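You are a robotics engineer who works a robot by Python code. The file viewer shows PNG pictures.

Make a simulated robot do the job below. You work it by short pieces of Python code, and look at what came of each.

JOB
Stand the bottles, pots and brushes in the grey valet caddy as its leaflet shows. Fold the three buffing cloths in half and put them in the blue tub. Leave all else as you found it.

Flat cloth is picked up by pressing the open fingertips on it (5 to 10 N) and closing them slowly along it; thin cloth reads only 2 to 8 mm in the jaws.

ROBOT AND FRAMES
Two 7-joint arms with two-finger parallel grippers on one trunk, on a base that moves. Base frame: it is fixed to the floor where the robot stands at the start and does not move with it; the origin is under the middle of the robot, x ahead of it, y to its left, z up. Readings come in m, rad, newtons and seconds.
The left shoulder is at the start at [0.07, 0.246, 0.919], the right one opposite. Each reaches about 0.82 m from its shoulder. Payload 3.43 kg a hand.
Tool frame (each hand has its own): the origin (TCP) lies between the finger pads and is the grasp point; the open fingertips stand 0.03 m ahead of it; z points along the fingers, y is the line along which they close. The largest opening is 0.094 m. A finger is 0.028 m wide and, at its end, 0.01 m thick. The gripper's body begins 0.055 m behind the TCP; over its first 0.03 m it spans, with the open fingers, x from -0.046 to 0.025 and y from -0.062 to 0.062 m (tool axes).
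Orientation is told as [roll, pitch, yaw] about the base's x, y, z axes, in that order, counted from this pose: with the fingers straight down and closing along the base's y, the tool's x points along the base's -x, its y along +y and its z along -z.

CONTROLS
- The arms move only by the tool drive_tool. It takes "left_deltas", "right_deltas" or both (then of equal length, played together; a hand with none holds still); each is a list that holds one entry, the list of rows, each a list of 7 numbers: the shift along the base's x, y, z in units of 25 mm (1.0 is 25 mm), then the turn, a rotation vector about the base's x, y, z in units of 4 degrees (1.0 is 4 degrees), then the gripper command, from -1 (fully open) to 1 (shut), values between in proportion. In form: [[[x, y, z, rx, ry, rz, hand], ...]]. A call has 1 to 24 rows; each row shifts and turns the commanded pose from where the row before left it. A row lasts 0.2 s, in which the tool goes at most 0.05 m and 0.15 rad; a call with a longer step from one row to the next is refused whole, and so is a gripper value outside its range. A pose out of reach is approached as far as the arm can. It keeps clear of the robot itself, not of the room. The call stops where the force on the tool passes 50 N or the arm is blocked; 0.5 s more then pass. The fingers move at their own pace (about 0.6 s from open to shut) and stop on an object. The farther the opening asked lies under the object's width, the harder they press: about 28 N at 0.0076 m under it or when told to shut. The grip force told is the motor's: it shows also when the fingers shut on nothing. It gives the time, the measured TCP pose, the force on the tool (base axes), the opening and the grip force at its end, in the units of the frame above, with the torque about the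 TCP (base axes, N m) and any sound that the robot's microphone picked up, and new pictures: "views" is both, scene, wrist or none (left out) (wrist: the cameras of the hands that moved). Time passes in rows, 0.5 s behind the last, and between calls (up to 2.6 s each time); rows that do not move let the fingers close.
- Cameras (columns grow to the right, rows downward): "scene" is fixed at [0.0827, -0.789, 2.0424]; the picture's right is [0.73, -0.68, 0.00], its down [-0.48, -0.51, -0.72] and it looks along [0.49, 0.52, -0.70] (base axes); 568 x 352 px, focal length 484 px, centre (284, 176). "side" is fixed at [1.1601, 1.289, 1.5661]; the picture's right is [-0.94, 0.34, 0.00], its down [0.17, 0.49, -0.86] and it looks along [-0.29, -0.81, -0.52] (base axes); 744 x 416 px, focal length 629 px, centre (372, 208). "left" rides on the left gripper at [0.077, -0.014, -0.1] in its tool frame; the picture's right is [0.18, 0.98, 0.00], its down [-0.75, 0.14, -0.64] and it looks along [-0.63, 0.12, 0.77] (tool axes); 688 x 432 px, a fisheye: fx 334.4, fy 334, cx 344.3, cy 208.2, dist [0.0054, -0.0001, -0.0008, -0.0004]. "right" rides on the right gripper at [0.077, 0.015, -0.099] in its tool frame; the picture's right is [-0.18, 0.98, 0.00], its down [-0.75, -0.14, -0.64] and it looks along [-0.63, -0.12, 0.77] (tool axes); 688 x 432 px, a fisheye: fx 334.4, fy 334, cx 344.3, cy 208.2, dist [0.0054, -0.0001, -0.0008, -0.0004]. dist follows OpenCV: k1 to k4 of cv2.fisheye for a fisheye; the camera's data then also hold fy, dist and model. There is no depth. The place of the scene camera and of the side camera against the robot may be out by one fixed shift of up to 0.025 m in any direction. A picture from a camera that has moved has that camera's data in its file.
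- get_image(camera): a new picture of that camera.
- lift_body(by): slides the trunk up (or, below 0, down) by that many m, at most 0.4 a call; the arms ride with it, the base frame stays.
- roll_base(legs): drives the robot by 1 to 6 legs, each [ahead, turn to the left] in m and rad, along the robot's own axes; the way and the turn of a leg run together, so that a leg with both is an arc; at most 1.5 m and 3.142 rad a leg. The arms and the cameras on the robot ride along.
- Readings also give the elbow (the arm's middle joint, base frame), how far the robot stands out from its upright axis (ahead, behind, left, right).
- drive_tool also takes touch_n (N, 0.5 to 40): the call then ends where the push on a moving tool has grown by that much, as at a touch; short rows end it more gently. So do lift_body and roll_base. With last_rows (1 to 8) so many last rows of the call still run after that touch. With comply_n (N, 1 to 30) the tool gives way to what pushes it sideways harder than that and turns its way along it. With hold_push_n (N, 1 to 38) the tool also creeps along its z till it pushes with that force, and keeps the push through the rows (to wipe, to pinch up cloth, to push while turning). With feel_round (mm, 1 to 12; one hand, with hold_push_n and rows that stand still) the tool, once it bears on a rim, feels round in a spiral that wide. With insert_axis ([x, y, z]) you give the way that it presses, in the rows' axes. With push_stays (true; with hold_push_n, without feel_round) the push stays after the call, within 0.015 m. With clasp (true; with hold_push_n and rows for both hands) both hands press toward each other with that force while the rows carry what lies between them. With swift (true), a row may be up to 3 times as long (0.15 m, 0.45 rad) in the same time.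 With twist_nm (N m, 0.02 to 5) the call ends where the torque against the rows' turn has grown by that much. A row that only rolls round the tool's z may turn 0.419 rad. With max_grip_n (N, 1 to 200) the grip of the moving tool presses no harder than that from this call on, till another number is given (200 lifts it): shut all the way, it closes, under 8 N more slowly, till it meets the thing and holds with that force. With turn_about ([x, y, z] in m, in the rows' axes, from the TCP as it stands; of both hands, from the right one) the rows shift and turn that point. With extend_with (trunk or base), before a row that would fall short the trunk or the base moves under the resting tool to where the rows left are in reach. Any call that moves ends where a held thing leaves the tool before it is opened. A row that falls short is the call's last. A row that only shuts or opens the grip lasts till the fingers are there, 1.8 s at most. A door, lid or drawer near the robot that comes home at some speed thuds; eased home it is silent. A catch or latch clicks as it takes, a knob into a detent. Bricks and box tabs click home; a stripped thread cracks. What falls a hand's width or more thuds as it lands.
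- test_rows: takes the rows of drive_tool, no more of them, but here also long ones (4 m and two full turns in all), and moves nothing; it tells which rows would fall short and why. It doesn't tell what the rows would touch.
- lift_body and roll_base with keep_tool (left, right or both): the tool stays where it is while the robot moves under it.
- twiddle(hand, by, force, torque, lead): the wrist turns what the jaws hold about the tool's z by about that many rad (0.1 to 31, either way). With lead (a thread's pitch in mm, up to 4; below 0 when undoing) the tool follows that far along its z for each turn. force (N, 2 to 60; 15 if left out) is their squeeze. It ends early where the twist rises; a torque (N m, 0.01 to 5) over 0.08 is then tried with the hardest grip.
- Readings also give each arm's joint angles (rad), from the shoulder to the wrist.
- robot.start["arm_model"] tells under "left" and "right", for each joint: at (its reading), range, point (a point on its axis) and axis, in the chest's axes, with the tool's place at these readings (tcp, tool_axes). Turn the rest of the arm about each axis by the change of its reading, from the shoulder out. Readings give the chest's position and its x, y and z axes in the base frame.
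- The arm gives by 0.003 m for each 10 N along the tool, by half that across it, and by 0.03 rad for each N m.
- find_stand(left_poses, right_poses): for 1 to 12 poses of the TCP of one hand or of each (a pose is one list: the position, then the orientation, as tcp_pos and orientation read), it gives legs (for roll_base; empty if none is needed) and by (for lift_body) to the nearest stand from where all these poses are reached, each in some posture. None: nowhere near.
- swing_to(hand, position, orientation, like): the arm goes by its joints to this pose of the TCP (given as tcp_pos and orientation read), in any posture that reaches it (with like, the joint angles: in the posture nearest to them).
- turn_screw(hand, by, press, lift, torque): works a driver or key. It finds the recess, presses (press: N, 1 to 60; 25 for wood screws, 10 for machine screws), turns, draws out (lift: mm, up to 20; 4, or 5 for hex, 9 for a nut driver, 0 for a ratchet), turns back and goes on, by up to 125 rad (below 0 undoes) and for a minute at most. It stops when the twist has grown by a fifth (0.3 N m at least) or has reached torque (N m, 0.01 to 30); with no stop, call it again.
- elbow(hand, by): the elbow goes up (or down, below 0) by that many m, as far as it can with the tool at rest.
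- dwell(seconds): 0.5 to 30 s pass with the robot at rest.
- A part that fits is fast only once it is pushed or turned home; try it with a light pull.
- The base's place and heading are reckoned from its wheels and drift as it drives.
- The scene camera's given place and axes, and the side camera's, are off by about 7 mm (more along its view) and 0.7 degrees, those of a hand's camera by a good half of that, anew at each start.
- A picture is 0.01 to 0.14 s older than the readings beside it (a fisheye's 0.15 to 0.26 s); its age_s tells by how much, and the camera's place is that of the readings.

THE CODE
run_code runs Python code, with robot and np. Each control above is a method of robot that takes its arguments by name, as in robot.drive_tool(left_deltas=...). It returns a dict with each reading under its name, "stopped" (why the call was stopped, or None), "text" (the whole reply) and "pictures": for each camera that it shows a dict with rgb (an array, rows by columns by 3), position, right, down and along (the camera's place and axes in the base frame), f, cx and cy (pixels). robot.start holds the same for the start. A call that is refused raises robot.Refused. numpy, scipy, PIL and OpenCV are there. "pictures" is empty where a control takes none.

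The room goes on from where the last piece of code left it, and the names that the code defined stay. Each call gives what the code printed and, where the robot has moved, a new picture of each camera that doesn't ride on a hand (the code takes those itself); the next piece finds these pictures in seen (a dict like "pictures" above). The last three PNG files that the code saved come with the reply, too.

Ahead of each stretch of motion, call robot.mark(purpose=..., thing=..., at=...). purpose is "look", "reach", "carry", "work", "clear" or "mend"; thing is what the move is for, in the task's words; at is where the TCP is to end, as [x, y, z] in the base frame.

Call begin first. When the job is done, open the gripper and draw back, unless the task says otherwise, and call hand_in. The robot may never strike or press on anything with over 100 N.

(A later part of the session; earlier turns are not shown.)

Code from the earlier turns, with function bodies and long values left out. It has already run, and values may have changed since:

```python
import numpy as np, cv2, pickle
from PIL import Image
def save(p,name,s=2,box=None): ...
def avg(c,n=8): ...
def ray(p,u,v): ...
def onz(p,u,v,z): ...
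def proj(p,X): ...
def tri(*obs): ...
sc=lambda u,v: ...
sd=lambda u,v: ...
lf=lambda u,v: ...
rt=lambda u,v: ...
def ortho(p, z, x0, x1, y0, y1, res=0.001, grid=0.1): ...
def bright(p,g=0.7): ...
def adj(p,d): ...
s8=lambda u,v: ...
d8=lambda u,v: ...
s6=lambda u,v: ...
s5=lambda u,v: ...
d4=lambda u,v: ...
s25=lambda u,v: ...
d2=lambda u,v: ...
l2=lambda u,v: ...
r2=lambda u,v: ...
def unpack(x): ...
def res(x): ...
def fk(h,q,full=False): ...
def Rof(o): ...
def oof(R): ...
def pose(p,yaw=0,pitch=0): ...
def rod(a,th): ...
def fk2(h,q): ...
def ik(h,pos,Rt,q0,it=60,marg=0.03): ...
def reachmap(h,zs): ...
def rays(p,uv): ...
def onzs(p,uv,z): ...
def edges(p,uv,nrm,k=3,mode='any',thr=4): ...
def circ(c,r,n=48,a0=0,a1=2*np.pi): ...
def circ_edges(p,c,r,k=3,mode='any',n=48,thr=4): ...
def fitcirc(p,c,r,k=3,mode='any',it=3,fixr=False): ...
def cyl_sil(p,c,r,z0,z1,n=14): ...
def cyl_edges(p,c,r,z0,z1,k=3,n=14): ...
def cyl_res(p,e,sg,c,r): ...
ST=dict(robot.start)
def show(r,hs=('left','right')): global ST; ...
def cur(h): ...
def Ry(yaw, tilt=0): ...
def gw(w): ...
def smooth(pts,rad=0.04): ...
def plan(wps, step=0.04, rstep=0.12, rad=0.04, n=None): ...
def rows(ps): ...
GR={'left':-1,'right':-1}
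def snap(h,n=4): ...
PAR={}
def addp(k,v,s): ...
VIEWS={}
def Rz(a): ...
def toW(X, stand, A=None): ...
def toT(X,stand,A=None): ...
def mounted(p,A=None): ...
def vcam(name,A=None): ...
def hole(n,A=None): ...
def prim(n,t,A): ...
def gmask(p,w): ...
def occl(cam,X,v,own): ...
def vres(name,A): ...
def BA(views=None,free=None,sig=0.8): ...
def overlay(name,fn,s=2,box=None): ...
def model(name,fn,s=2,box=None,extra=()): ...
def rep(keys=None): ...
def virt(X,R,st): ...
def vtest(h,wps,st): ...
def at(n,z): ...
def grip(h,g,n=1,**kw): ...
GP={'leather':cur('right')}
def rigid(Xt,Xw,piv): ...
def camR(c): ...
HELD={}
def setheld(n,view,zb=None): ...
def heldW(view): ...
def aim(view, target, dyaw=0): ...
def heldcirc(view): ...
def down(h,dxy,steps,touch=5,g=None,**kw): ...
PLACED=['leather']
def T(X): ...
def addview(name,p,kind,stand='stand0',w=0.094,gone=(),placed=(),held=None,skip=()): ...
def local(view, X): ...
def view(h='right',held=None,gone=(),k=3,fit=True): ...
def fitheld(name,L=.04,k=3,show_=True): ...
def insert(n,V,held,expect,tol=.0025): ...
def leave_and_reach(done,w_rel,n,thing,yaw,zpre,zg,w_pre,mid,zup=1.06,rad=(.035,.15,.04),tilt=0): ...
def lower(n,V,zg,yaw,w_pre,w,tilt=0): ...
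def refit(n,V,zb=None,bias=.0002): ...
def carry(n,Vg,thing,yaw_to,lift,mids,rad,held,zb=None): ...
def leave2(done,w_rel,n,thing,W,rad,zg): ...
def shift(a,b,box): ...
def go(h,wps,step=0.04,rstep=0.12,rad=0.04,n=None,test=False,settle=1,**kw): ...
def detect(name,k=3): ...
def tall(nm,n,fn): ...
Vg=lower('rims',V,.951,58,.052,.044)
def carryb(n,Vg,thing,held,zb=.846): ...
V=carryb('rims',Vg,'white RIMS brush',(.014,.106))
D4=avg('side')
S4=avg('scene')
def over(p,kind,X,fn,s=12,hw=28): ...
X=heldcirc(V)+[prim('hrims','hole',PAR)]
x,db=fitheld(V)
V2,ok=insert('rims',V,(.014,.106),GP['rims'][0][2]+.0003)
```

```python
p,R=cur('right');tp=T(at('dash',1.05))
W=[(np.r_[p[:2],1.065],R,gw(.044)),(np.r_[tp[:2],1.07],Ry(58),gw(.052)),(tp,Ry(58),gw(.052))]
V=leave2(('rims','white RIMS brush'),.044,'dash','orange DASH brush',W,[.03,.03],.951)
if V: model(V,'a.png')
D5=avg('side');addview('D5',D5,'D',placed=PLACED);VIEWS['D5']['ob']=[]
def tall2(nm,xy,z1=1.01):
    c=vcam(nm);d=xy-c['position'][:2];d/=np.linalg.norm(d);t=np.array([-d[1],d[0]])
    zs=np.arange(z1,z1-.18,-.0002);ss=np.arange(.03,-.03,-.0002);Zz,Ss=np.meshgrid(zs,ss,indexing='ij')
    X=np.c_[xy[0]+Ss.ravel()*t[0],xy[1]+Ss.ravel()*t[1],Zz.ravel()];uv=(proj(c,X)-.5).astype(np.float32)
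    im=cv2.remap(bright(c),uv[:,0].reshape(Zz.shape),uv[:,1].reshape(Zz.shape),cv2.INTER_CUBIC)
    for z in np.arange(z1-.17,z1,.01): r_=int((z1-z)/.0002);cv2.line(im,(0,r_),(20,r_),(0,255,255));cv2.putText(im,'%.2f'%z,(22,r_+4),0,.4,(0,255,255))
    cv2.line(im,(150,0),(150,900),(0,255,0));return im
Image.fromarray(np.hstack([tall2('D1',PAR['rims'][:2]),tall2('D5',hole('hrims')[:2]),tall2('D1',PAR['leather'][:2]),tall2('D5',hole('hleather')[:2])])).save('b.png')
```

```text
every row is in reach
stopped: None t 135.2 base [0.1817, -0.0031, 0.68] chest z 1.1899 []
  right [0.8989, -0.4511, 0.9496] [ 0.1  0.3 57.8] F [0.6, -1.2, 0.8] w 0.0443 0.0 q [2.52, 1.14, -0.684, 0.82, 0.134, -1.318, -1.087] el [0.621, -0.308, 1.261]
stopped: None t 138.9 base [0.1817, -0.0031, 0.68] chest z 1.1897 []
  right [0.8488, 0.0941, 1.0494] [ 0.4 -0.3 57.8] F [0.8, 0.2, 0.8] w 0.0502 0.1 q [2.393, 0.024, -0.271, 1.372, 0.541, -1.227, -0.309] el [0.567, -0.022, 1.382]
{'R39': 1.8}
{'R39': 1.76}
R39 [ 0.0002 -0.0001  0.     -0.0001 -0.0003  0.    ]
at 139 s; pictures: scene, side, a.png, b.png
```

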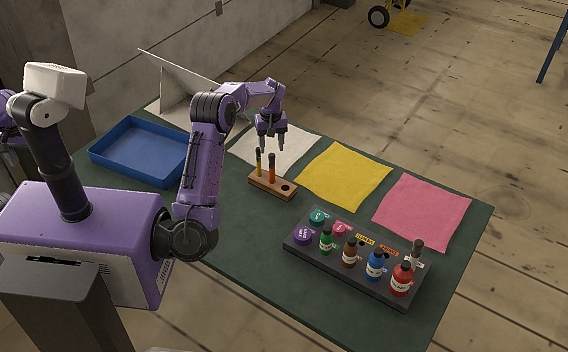

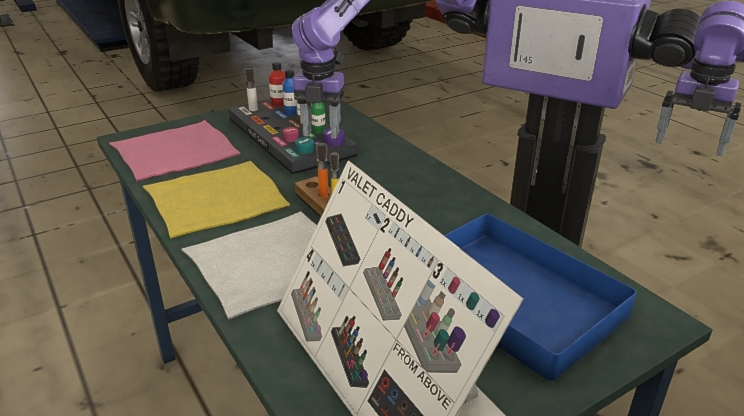

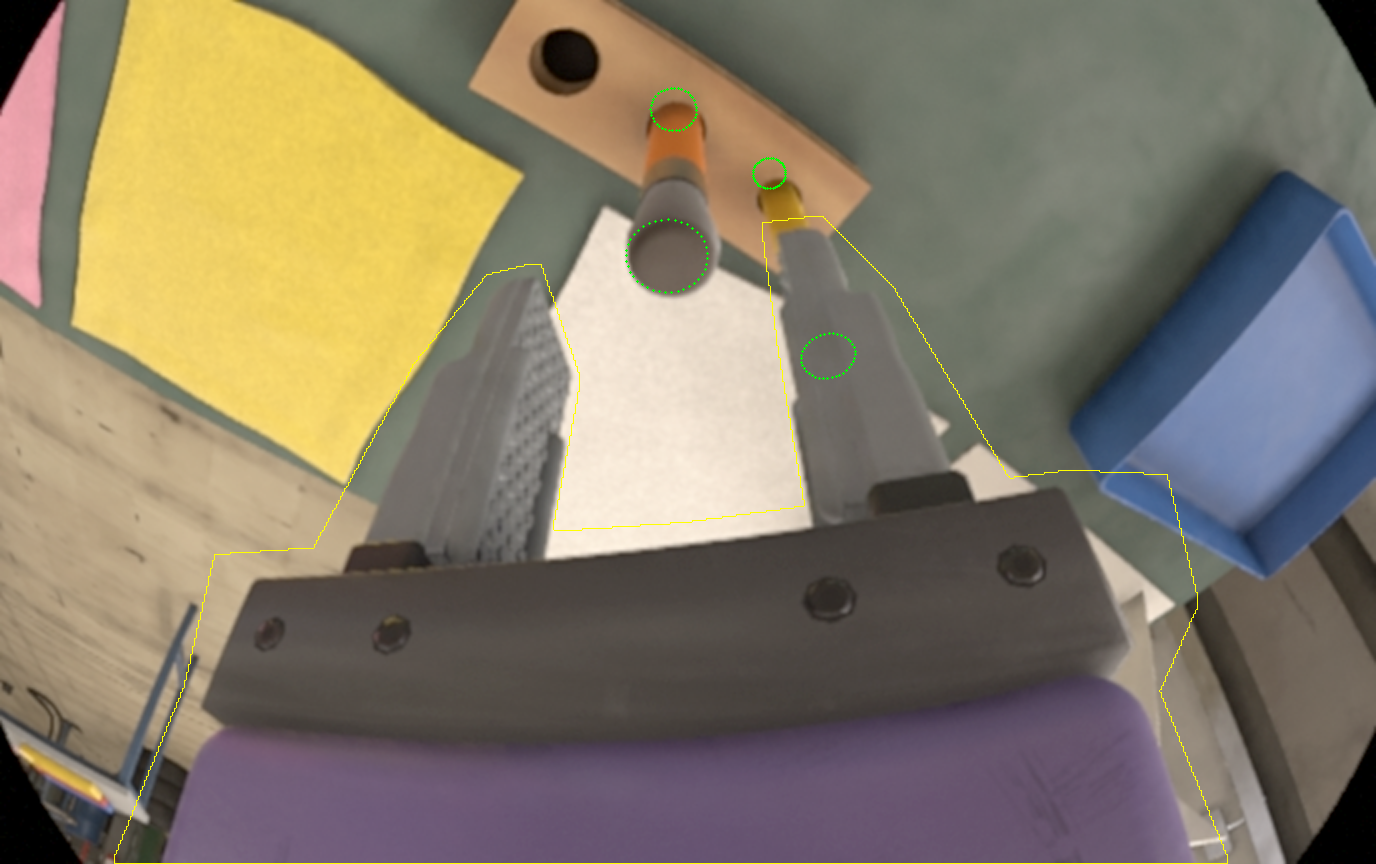

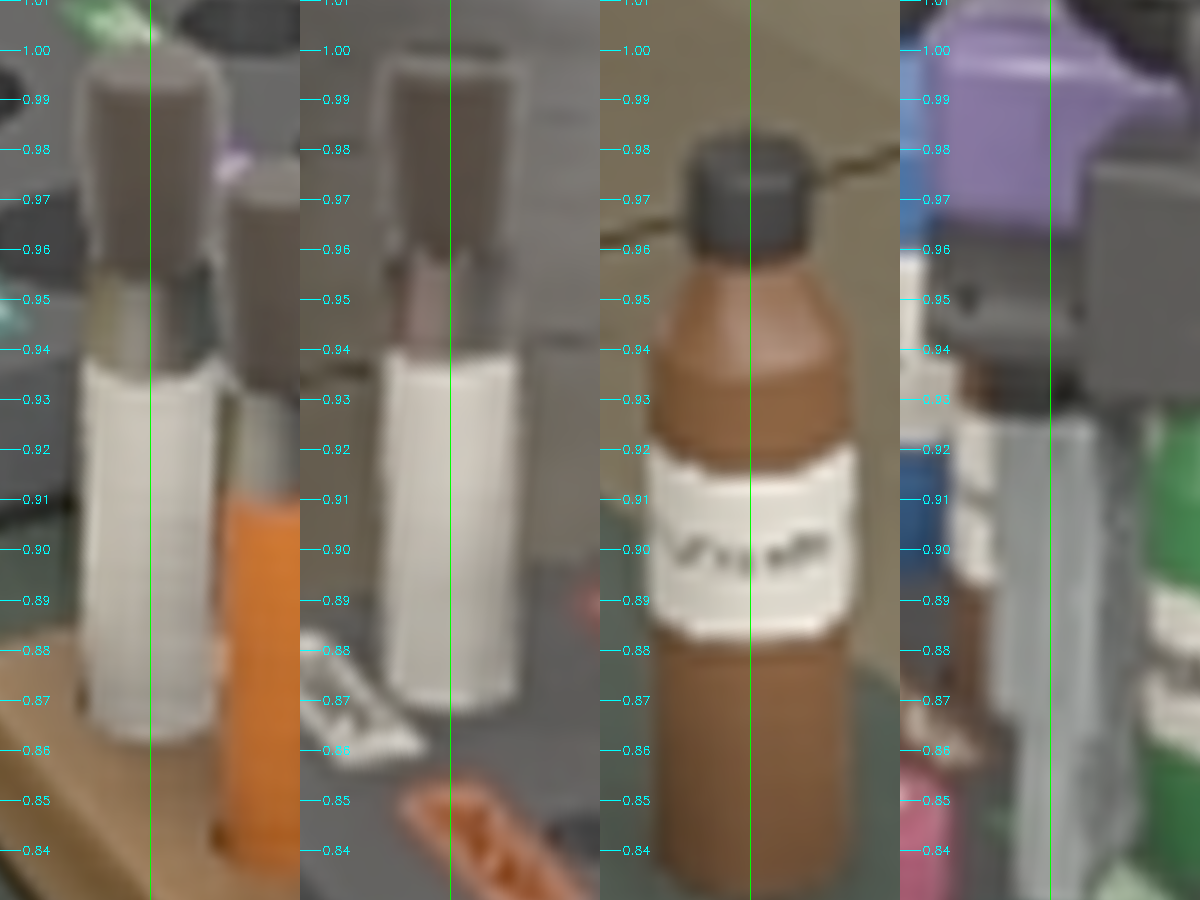

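```python
del VIEWS['D5']
for k in (5,3): detect(V,k);BA([V],['v'+V])
print(PAR['v'+V])
Vg=lower('dash',V,.951,58,.046,.040)
V=carryb('dash',Vg,'orange DASH brush',(.011,.106))
D4=avg('side');S4=avg('scene');X=heldcirc(V)+[prim('hdash','hole',PAR)]
Image.fromarray(np.hstack([over(D4,'D',X,0),over(S4,'S',X,0)])).save('b.png')
```

```text
{'R39': 1.43}
{'R39': 0.96}
[ 0.0008 -0.0008  0.     -0.001  -0.0012 -0.0005]
{'R39': 0.92}
grasp at [0.8477 0.096  0.9499] [0.8491 0.0948 0.9499]
stopped: None t 140.5 base [0.1817, -0.0031, 0.68] chest z 1.1899 []
  right [0.848, 0.0967, 0.9503] [ 0.  -0.1 58.4] F [0.8, -0.4, 0.7] w 0.0403 0.0 q [2.197, 0.024, -0.26, 1.367, 0.531, -1.005, -0.417] el [0.593, -0.001, 1.336]
{'R40': 0.27}
{'R40': 0.35}
R40 [ 0.0003  0.0002  0.      0.0001 -0.0004 -0.    ]
held in tool: foot [ 0.0015 -0.0017  0.1054] axis [-0.0023 -0.0004 -0.9999]
every row is in reach
stopped: None t 141.1 base [0.1817, -0.0031, 0.68] chest z 1.1899 []
  right [0.8479, 0.0968, 0.95] [ 0.  -0.1 58.3] F [0.7, -0.3, 0.7] w 0.0234 28.3 q [2.197, 0.023, -0.26, 1.367, 0.531, -1.005, -0.415] el [0.593, 0.0, 1.336]
stopped: None t 145.2 base [0.1817, -0.0031, 0.68] chest z 1.1901 []
  right [0.8806, -0.3711, 1.0087] [-0.1  0.  58.4] F [0.2, -1.4, -0.6] w 0.0234 27.9 q [2.683, 0.778, -0.892, 1.258, 0.264, -1.18, -1.089] el [0.605, -0.255, 1.352]
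{'R41': 0.14}
{'R41': 0.15}
R41 [ 0.0002  0.0001  0.0004  0.0005 -0.0003  0.0001]
fitheld dx,dy,dr mm [-0.0999 -0.1378  0.066 ] 33 0.07148421872975824
foot-hole [ 0.     -0.0007  0.0307]
at 145 s; pictures: scene, side, a.png, b.png
```

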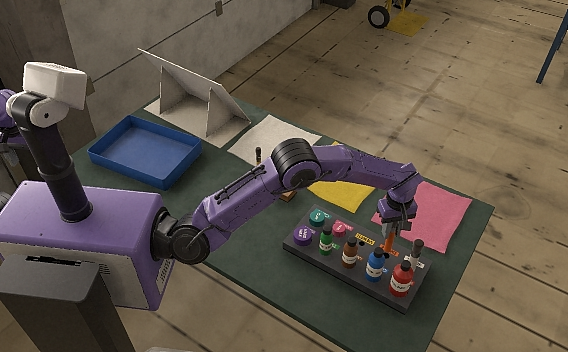

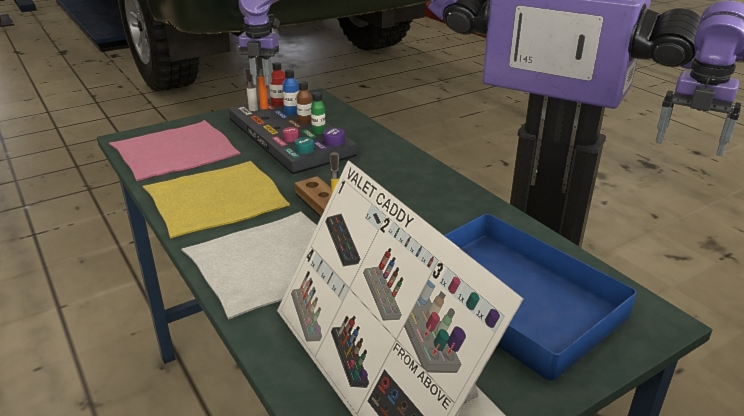

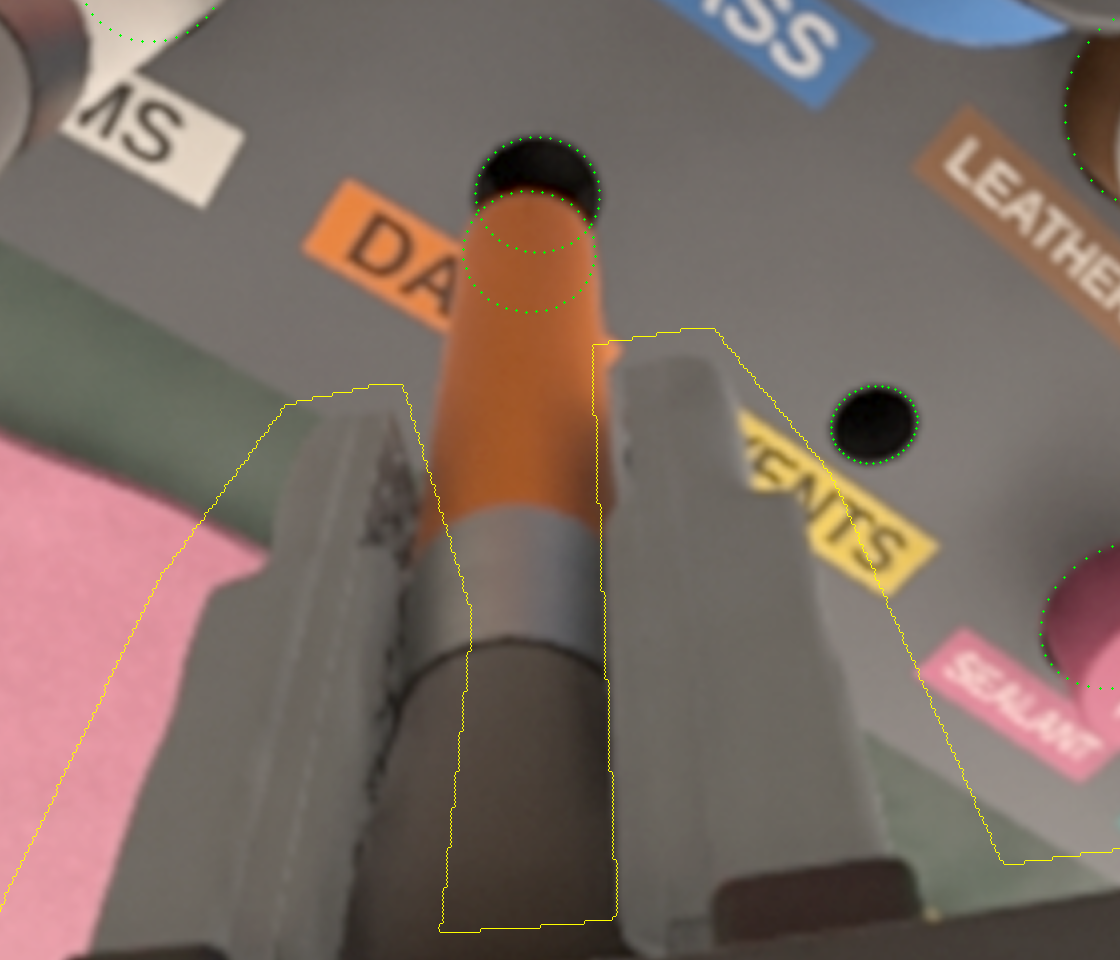

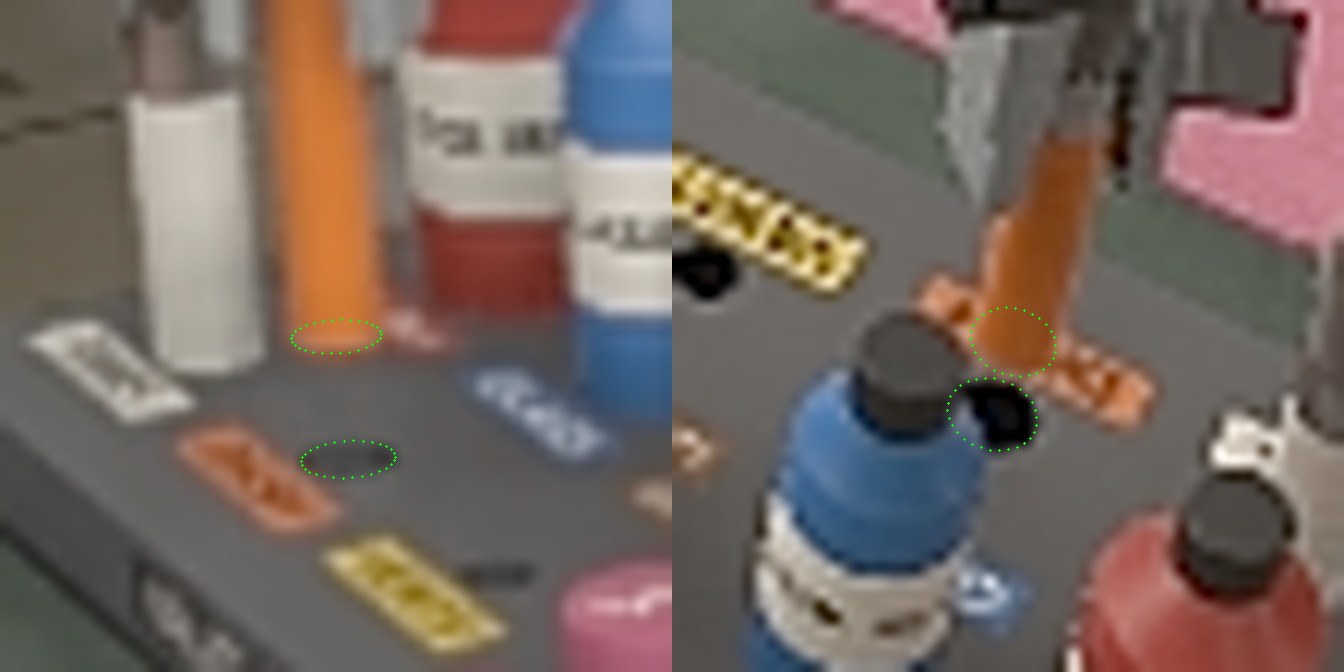

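```python
x,db=fitheld(V);HELD['b']=HELD['b']+db
V2,ok=insert('dash',V,(.011,.106),GP['dash'][0][2]+.0003);print(ok)
save(bright(snap('right')),'b.png')
if ok:
    p,R=cur('right');tp=T(at('vents',1.05))
    W=[(np.r_[p[:2],1.065],R,gw(.040)),(np.r_[tp[:2],1.07],Ry(58),gw(.052)),(tp,Ry(58),gw(.052))]
    V=leave2(('dash','orange DASH brush'),.040,'vents','yellow VENTS brush',W,[.03,.03],.951)
    if V: model(V,'a.png')
```

```text
fitheld dx,dy,dr mm [-0.0999 -0.1378  0.066 ] 33 0.07148421872975824
stopped: None t 146.5 base [0.1817, -0.0031, 0.68] chest z 1.1901 []
  right [0.8808, -0.3706, 0.9836] [ 0.   0.  58.4] F [0.4, -0.2, 1.1] w 0.0234 28.1 q [2.641, 0.815, -0.864, 1.257, 0.244, -1.126, -1.107] el [0.612, -0.257, 1.341]
{'R42': 0.19}
{'R42': 0.17}
R42 [-0.0003 -0.      0.0011  0.0012  0.0003  0.0001]
foot-hole [-0.0002 -0.0001  0.0065] [0.0002 0.0005 1.    ]
stopped: stopped in row 16 (right hand): the force on the tool changed by as much as was asked; the commanded pose now lies on the row's line, as far along as the tool got t 150.2 base [0.1817, -0.0031, 0.68] chest z 1.1898 []
  right [0.8812, -0.3705, 0.951] [ 0.1  0.  58.4] F [-0.6, -0.8, 1.9] w 0.0234 28.4 q [2.555, 0.859, -0.82, 1.236, 0.255, -1.068, -1.141] el [0.623, -0.258, 1.323]
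  T [0.11, -0.05, -0.01]
sank 0.03260000000000007 above expected 0.0007000000000000339
True
every row is in reach
stopped: None t 151.0 base [0.1817, -0.0031, 0.68] chest z 1.1899 []
  right [0.8809, -0.3702, 0.9501] [-0.1  0.  58.4] F [0.6, -0.3, 0.7] w 0.0403 0.1 q [2.555, 0.857, -0.822, 1.243, 0.253, -1.058, -1.143] el [0.623, -0.258, 1.323]
stopped: None t 154.9 base [0.1817, -0.0031, 0.68] chest z 1.1904 []
  right [0.8374, 0.1493, 1.0486] [ 0.1  0.3 57.7] F [0.5, -0.3, 0.4] w 0.0513 0.2 q [2.316, -0.075, -0.25, 1.255, 0.623, -1.3, -0.201] el [0.56, 0.01, 1.365]
{'R43': 0.21}
{'R43': 0.2}
R43 [ 0.0006 -0.0005  0.     -0.0006 -0.0009 -0.0004]
at 155 s; pictures: scene, side, b.png, a.png
```

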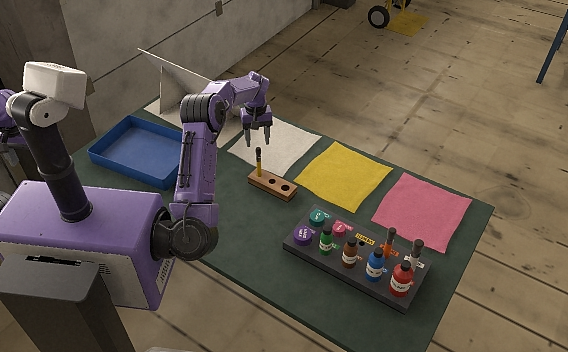

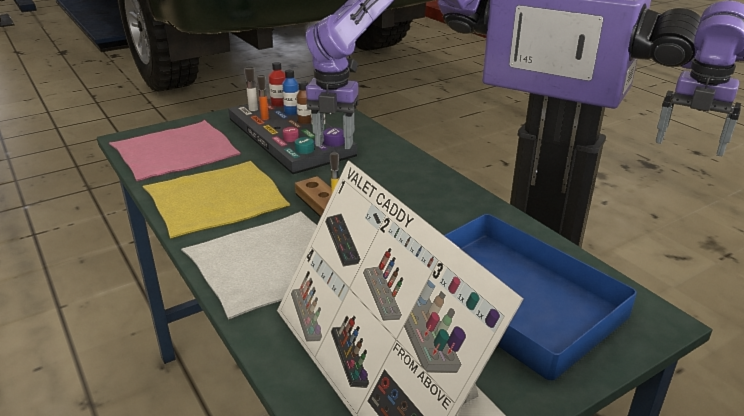

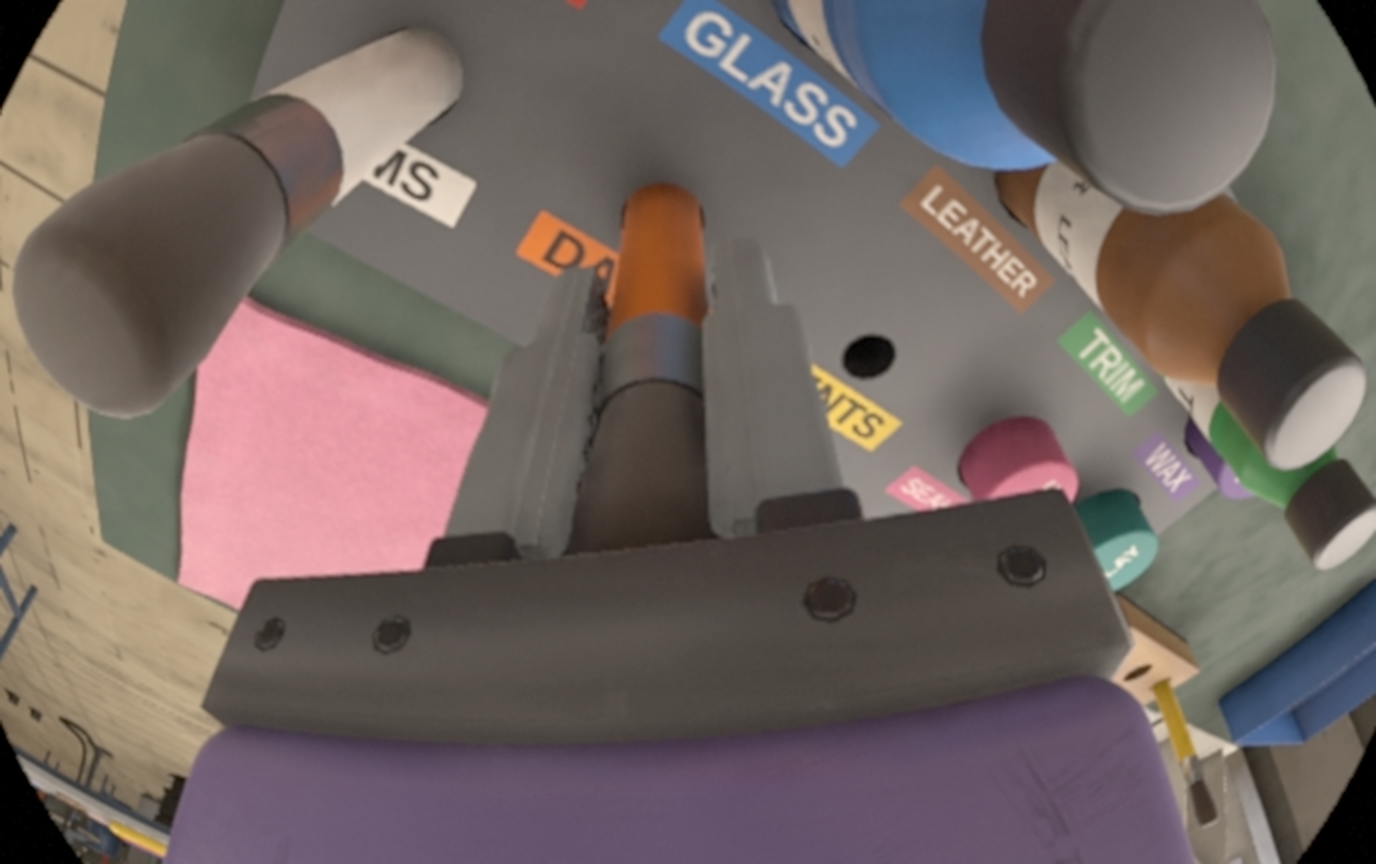

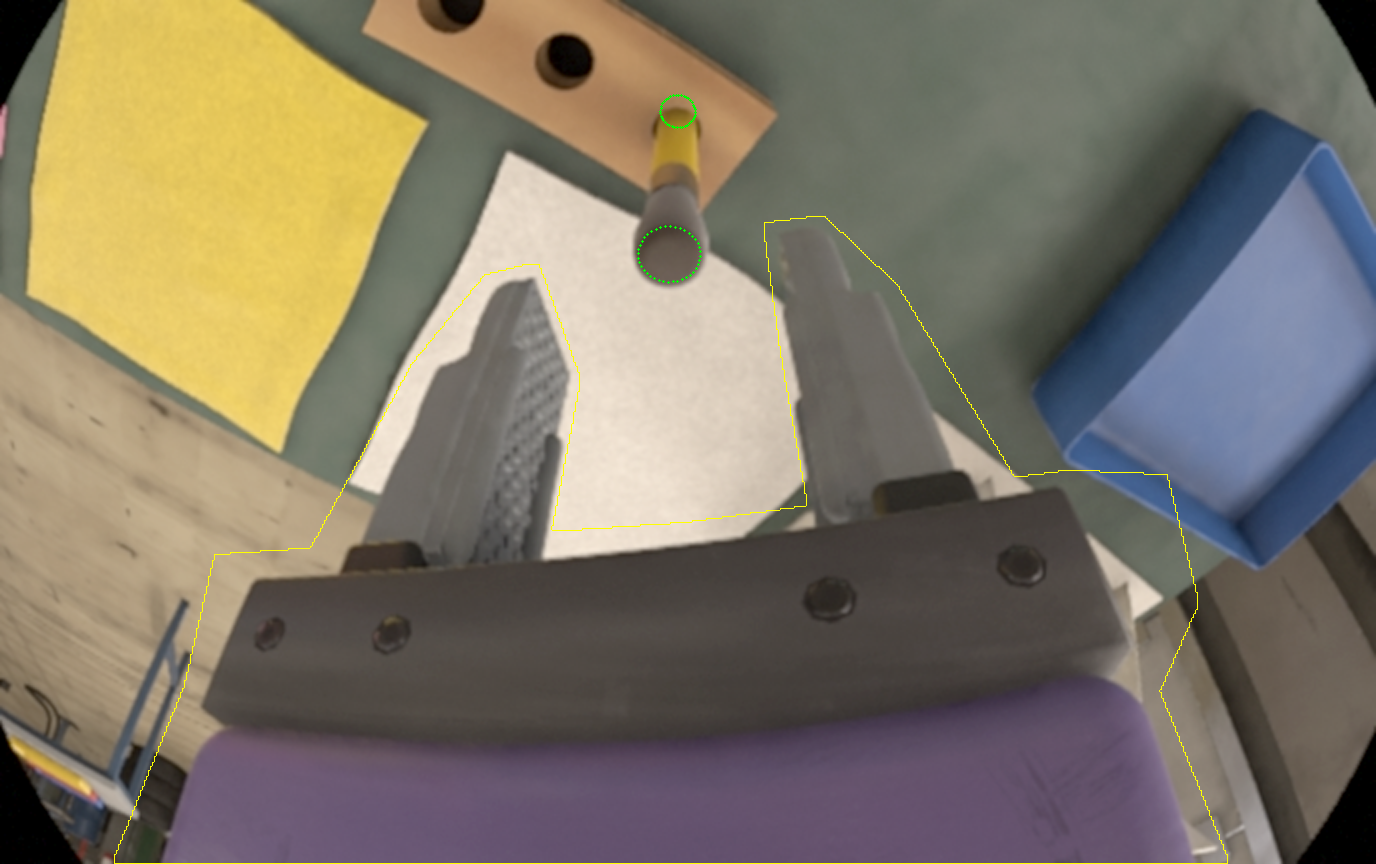

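```python
PAR['v'+V][:]*=0.5
def lower(n,V,zg,yaw,w_pre,w,tilt=0):
    tp=local(V,at(n,zg));print('grasp at',tp,T(at(n,zg)))
    p,_=cur('right')
    r=go('right',[(np.r_[tp[:2],(p[2]*2+tp[2])/3],Ry(yaw,tilt),gw(w_pre)),(tp,Ry(yaw,tilt),gw(w))],step=.025)
    return view()
Vg=lower('vents',V,.951,58,.044,.036)
V=carryb('vents',Vg,'yellow VENTS brush',(.009,.106))
D4=avg('side');S4=avg('scene');X=heldcirc(V)+[prim('hvents','hole',PAR)]
Image.fromarray(np.hstack([over(D4,'D',X,0),over(S4,'S',X,0)])).save('b.png')
```

```text
grasp at [0.837  0.149  0.9499] [0.8374 0.1487 0.9499]
stopped: None t 156.6 base [0.1817, -0.0031, 0.68] chest z 1.1904 []
  right [0.8371, 0.1481, 0.9505] [ 0.  -0.1 58.1] F [-0.1, -0.1, 1.1] w 0.0355 0.2 q [2.142, -0.058, -0.23, 1.264, 0.574, -1.068, -0.302] el [0.584, 0.024, 1.323]
{'R44': 0.36}
{'R44': 0.32}
R44 [ 0.0001  0.0004  0.      0.0005 -0.      0.0001]
held in tool: foot [ 0.     -0.0001  0.1056] axis [-0.0023  0.0003 -1.    ]
every row is in reach
stopped: None t 157.2 base [0.1817, -0.0031, 0.68] chest z 1.1904 []
  right [0.8371, 0.1482, 0.9502] [ 0.  -0.1 58.1] F [-0.2, 0.1, 1.4] w 0.0182 28.3 q [2.142, -0.059, -0.23, 1.264, 0.574, -1.066, -0.302] el [0.584, 0.024, 1.322]
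stopped: None t 161.2 base [0.1817, -0.0031, 0.68] chest z 1.1903 []
  right [0.8643, -0.2944, 1.0085] [-0.2 -0.1 58.2] F [0.8, -0.7, 0.6] w 0.0182 27.6 q [2.656, 0.581, -0.843, 1.506, 0.314, -1.044, -1.058] el [0.597, -0.2069, 1.384]
{'R45': 0.35}
{'R45': 0.34}
R45 [-0.0003  0.0005  0.0014  0.0021  0.0002  0.0002]
fitheld dx,dy,dr mm [-0.0758 -0.187   0.1113] 34 0.07204281088611356
foot-hole [0.0004 0.0007 0.0314]
at 161 s; pictures: scene, side, a.png, b.png
```

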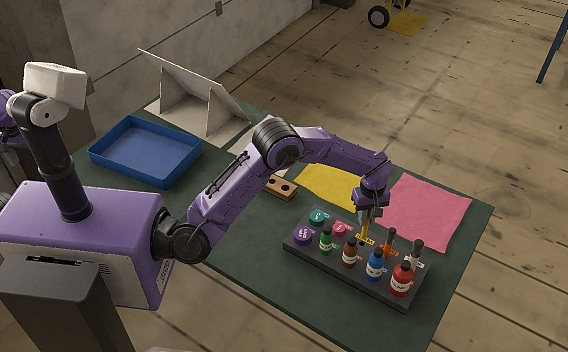

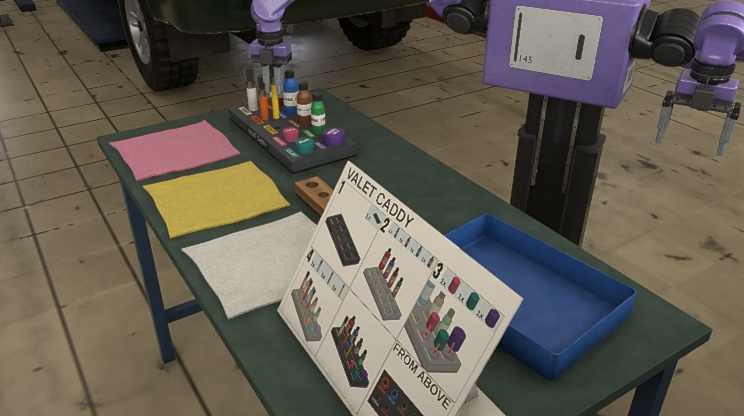

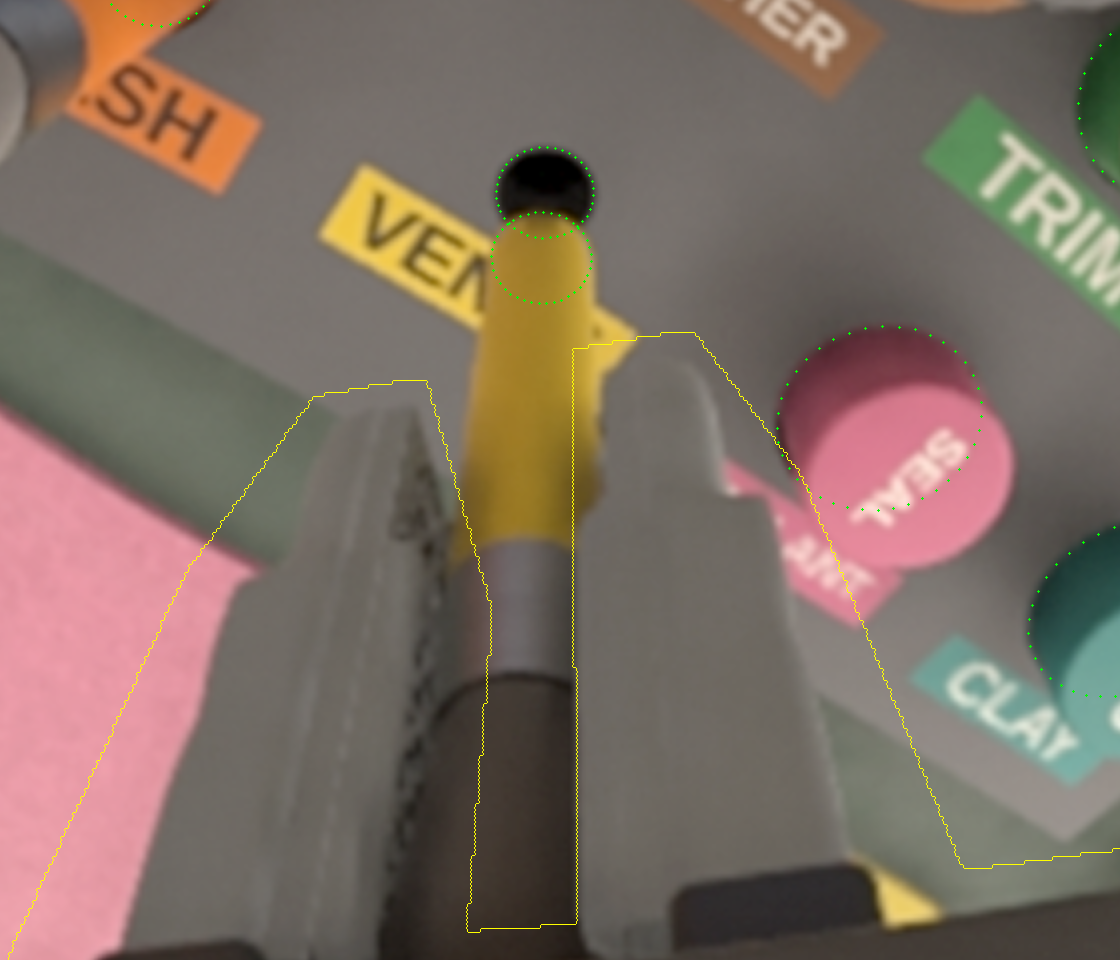

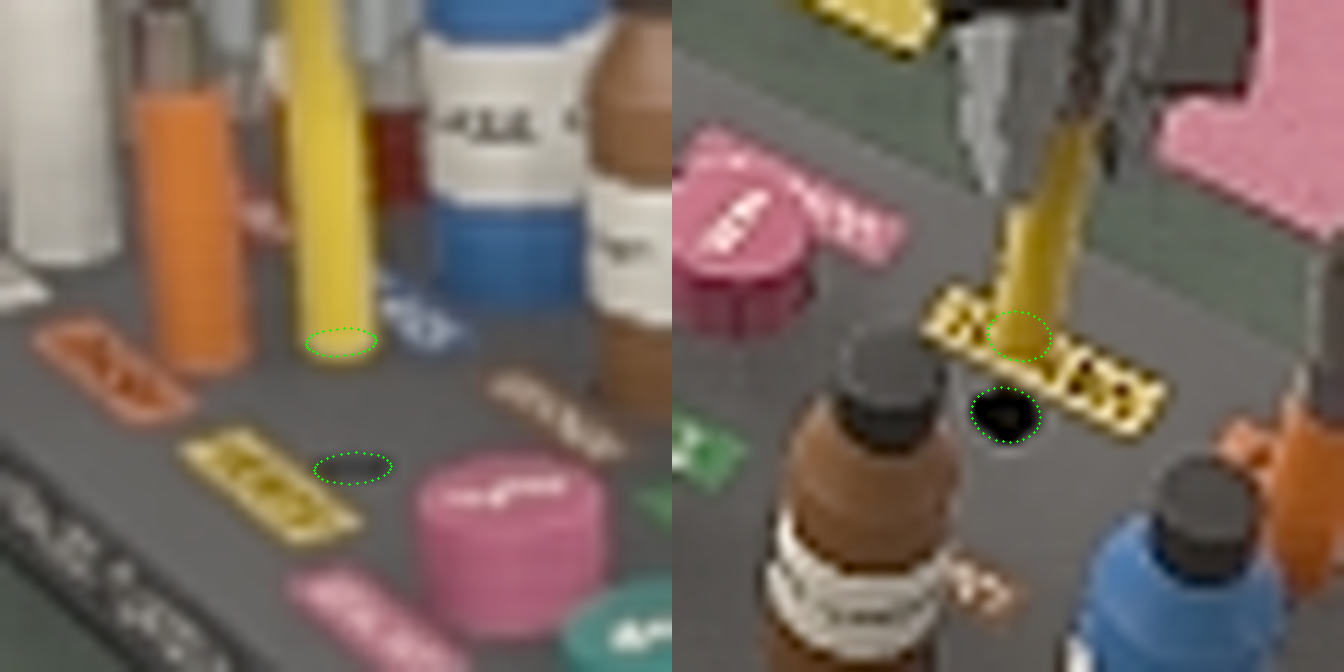

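```python
x,db=fitheld(V);HELD['b']=HELD['b']+db
V2,ok=insert('vents',V,(.009,.106),GP['vents'][0][2]+.0003);print(ok)
TH=np.radians(13.2);U=np.array([np.cos(TH),np.sin(TH),0]);Vv=np.array([-np.sin(TH),np.cos(TH),0])
def uvw(u,v,z): return u*U+v*Vv+np.array([0,0,z])
def touv(X): X=np.array(X);return np.array([X@U,X@Vv,X[...,2]]).T
def orthoUV(c,z,u0,u1,v0,v1,res=.001,grid=.05,g=.8):
    us=np.arange(u1,u0,-res);vs=np.arange(v1,v0,-res);Uu,Vw=np.meshgrid(us,vs,indexing='ij')
    X=Uu.ravel()[:,None]*U+Vw.ravel()[:,None]*Vv+[0,0,z];uv=(proj(c,X)-.5).astype(np.float32)
    im=np.ascontiguousarray(cv2.remap(bright(c,g),uv[:,0].reshape(Uu.shape),uv[:,1].reshape(Uu.shape),cv2.INTER_CUBIC))
    if grid:
        ov=im.copy()
        for x in np.arange(np.ceil(u0/grid)*grid,u1,grid): r=int(round((u1-x)/res));cv2.line(ov,(0,r),(im.shape[1],r),(255,255,255),1)
        for y in np.arange(np.ceil(v0/grid)*grid,v1,grid): k=int(round((v1-y)/res));cv2.line(ov,(k,0),(k,im.shape[0]),(255,255,255),1)
        im=cv2.addWeighted(ov,.25,im,.75,0)
        for x in np.arange(np.ceil(u0/grid)*grid,u1,grid): cv2.putText(im,'%.2f'%x,(2,int((u1-x)/res)-2),0,.4,(0,255,255),1)
        for y in np.arange(np.ceil(v0/grid)*grid,v1,grid): cv2.putText(im,'%.2f'%y,(int((v1-y)/res)+2,12),0,.35,(0,255,255),1)
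    return im
Image.fromarray(orthoUV(vcam('S2'),.8415,.42,1.25,-.8,.66)).save('a.png')
b=vcam('R21')
for u,v in [(345,20),(400,36),(500,42),(565,0),(335,0)]:
    for z in (.15,.25,.3): X=onz(b,u/2,v/2,z);print((u,v),z,np.round(Rz(-.695)@(X-[.1805,-.004,0]),3),end=' | ')
    print()
```

```text
fitheld dx,dy,dr mm [-0.0758 -0.187   0.1113] 34 0.07204281088611356
stopped: None t 162.4 base [0.1817, -0.0031, 0.68] chest z 1.1902 []
  right [0.8636, -0.2953, 0.9837] [-0.2 -0.2 58.2] F [0.1, -0.6, 0.2] w 0.0182 27.8 q [2.616, 0.62, -0.822, 1.506, 0.297, -0.983, -1.08] el [0.606, -0.21, 1.373]
{'R46': 0.19}
{'R46': 0.18}
R46 [ 0.0002  0.0002  0.0008  0.0008 -0.0005  0.0008]
foot-hole [ 0.0004 -0.0007  0.0059] [-0.005   0.0005  1.    ]
stopped: stopped in row 15 (right hand): the force on the tool changed by as much as was asked; the commanded pose now lies on the row's line, as far along as the tool got t 166.0 base [0.1817, -0.0031, 0.68] chest z 1.1901 []
  right [0.8637, -0.2949, 0.9513] [ 0.  -0.2 58.2] F [0.1, -1.4, 1.5] w 0.0182 28.0 q [2.555, 0.672, -0.78, 1.494, 0.276, -0.916, -1.098] el [0.618, -0.214, 1.356]
  T [0.05, -0.11, 0.0]
sank 0.032399999999999984 above expected 0.0008000000000000229
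True
(345, 20) 0.15 [-0.13  -0.236  0.15 ] | (345, 20) 0.25 [-0.081 -0.217  0.25 ] | (345, 20) 0.3 [-0.056 -0.208  0.3  ] | 
(400, 36) 0.15 [-0.042 -0.252  0.15 ] | (400, 36) 0.25 [-0.003 -0.231  0.25 ] | (400, 36) 0.3 [ 0.017 -0.221  0.3  ] | 
(500, 42) 0.15 [ 0.101 -0.241  0.15 ] | (500, 42) 0.25 [ 0.124 -0.221  0.25 ] | (500, 42) 0.3 [ 0.136 -0.212  0.3  ] | 
(565, 0) 0.15 [ 0.175 -0.169  0.15 ] | (565, 0) 0.25 [ 0.19  -0.157  0.25 ] | (565, 0) 0.3 [ 0.198 -0.152  0.3  ] | 
(335, 0) 0.15 [-0.149 -0.209  0.15 ] | (335, 0) 0.25 [-0.098 -0.193  0.25 ] | (335, 0) 0.3 [-0.072 -0.185  0.3  ] |
at 166 s; pictures: scene, side, a.png
```

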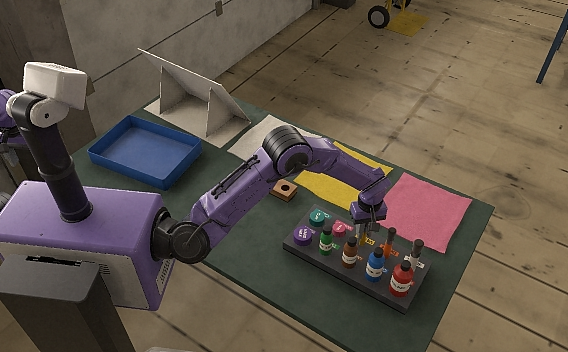

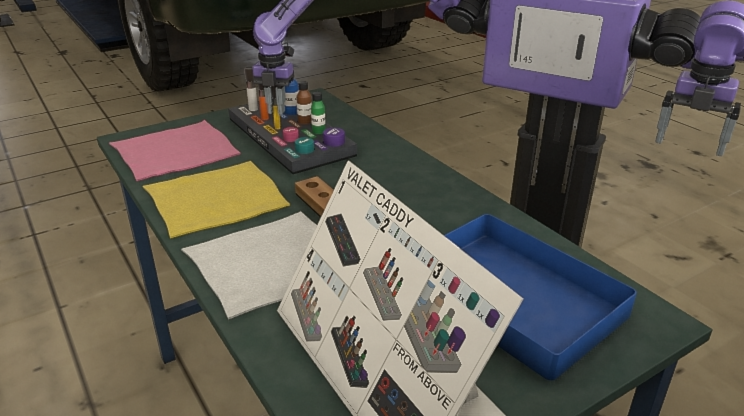

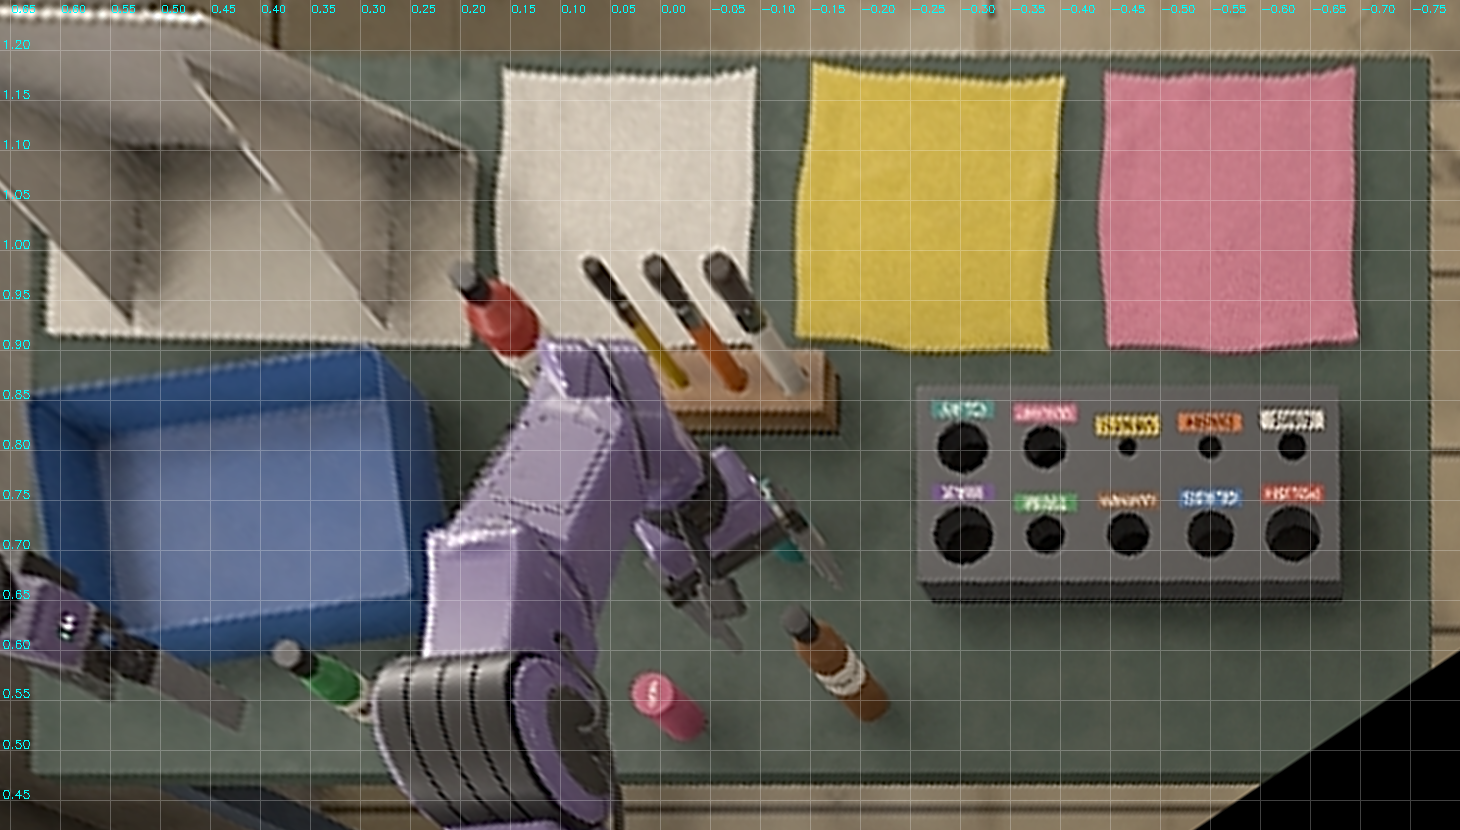

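```python
D6=avg('side');S6=avg('scene')
save(bright(D6,.55),'a.png',5,(470,60,660,290))
def base(): return np.array(ST['robot x, y, heading'],float)
def rb(p,yaw=None,b=None):   # robot frame -> told frame
    b=base() if b is None else b;X=Rz(b[2])@np.array(p,float)+[b[0],b[1],0]
    return X if yaw is None else (X,Ry(yaw+np.degrees(b[2])))
def both(WL,WR,step=.04,rstep=.12,rad=.04,n=None,test=False,settle=1,**kw):
    w={}
    for h,W in (('left',WL),('right',WR)):
        p,R=cur(h);w[h]=[(p,R,GR[h])]+[(np.array(x[0],float),x[1],x[2]) for x in W]
    if n is None: n=max(len(plan(w[h],step,rstep,rad))-1 for h in w)
    if test: n=min(n,24)
    rw={h:rows(plan(w[h],step,rstep,rad,n)) for h in w}
    if test: return robot.test_rows(left_deltas=[rw['left']],right_deltas=[rw['right']])['text']
    for h in rw: rw[h]+=[[0,0,0,0,0,0,rw[h][-1][6]]]*settle
    for i in range(0,n+settle,24):
        r=robot.drive_tool(left_deltas=[rw['left'][i:i+24]],right_deltas=[rw['right'][i:i+24]],**kw)
        if r['stopped']: break
    GR['left']=WL[-1][2];GR['right']=WR[-1][2];show(r)
    ex=[l for l in r['text'].split('\n') if not l.startswith(('left_','right_','time_s','trunk tr','robot x','stands out','chest ')) and 'joints allow' not in l]
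    if ex: print('  TEXT',ex)
    return r
def tst(L,R_):  # long rows, synchronous waypoints
    pl=[(*cur('left'),-1)]+[(a[0],a[1],-1) for a in L];pr=[(*cur('right'),-1)]+[(a[0],a[1],-1) for a in R_]
    return robot.test_rows(left_deltas=[rows(pl)],right_deltas=[rows(pr)])['text']
p,R=cur('right');pl,Rl=cur('left')
for yl in (90,-90):
  for s in (.09,):
    L=[(pl,Rl),rb([.42,.25,1.1],yl/2),rb([.47,s,1.09],yl),rb([.59,s,1.0],yl),rb([.59,s,.868],yl),rb([.58,s,1.16],yl),rb([.45,s,1.17],yl)]
    R_=[(p+[0,0,.12],R),rb([.5,-.4,1.09],55),rb([.47,-s,1.09],90),rb([.59,-s,1.0],90),rb([.59,-s,.868],90),rb([.58,-s,1.16],90),rb([.45,-s,1.17],90)]
    print(yl,s,tst(L,R_))
```

```text
90 0.09 every row is in reach
-90 0.09 every row is in reach
at 166 s; pictures: scene, side, a.png
```

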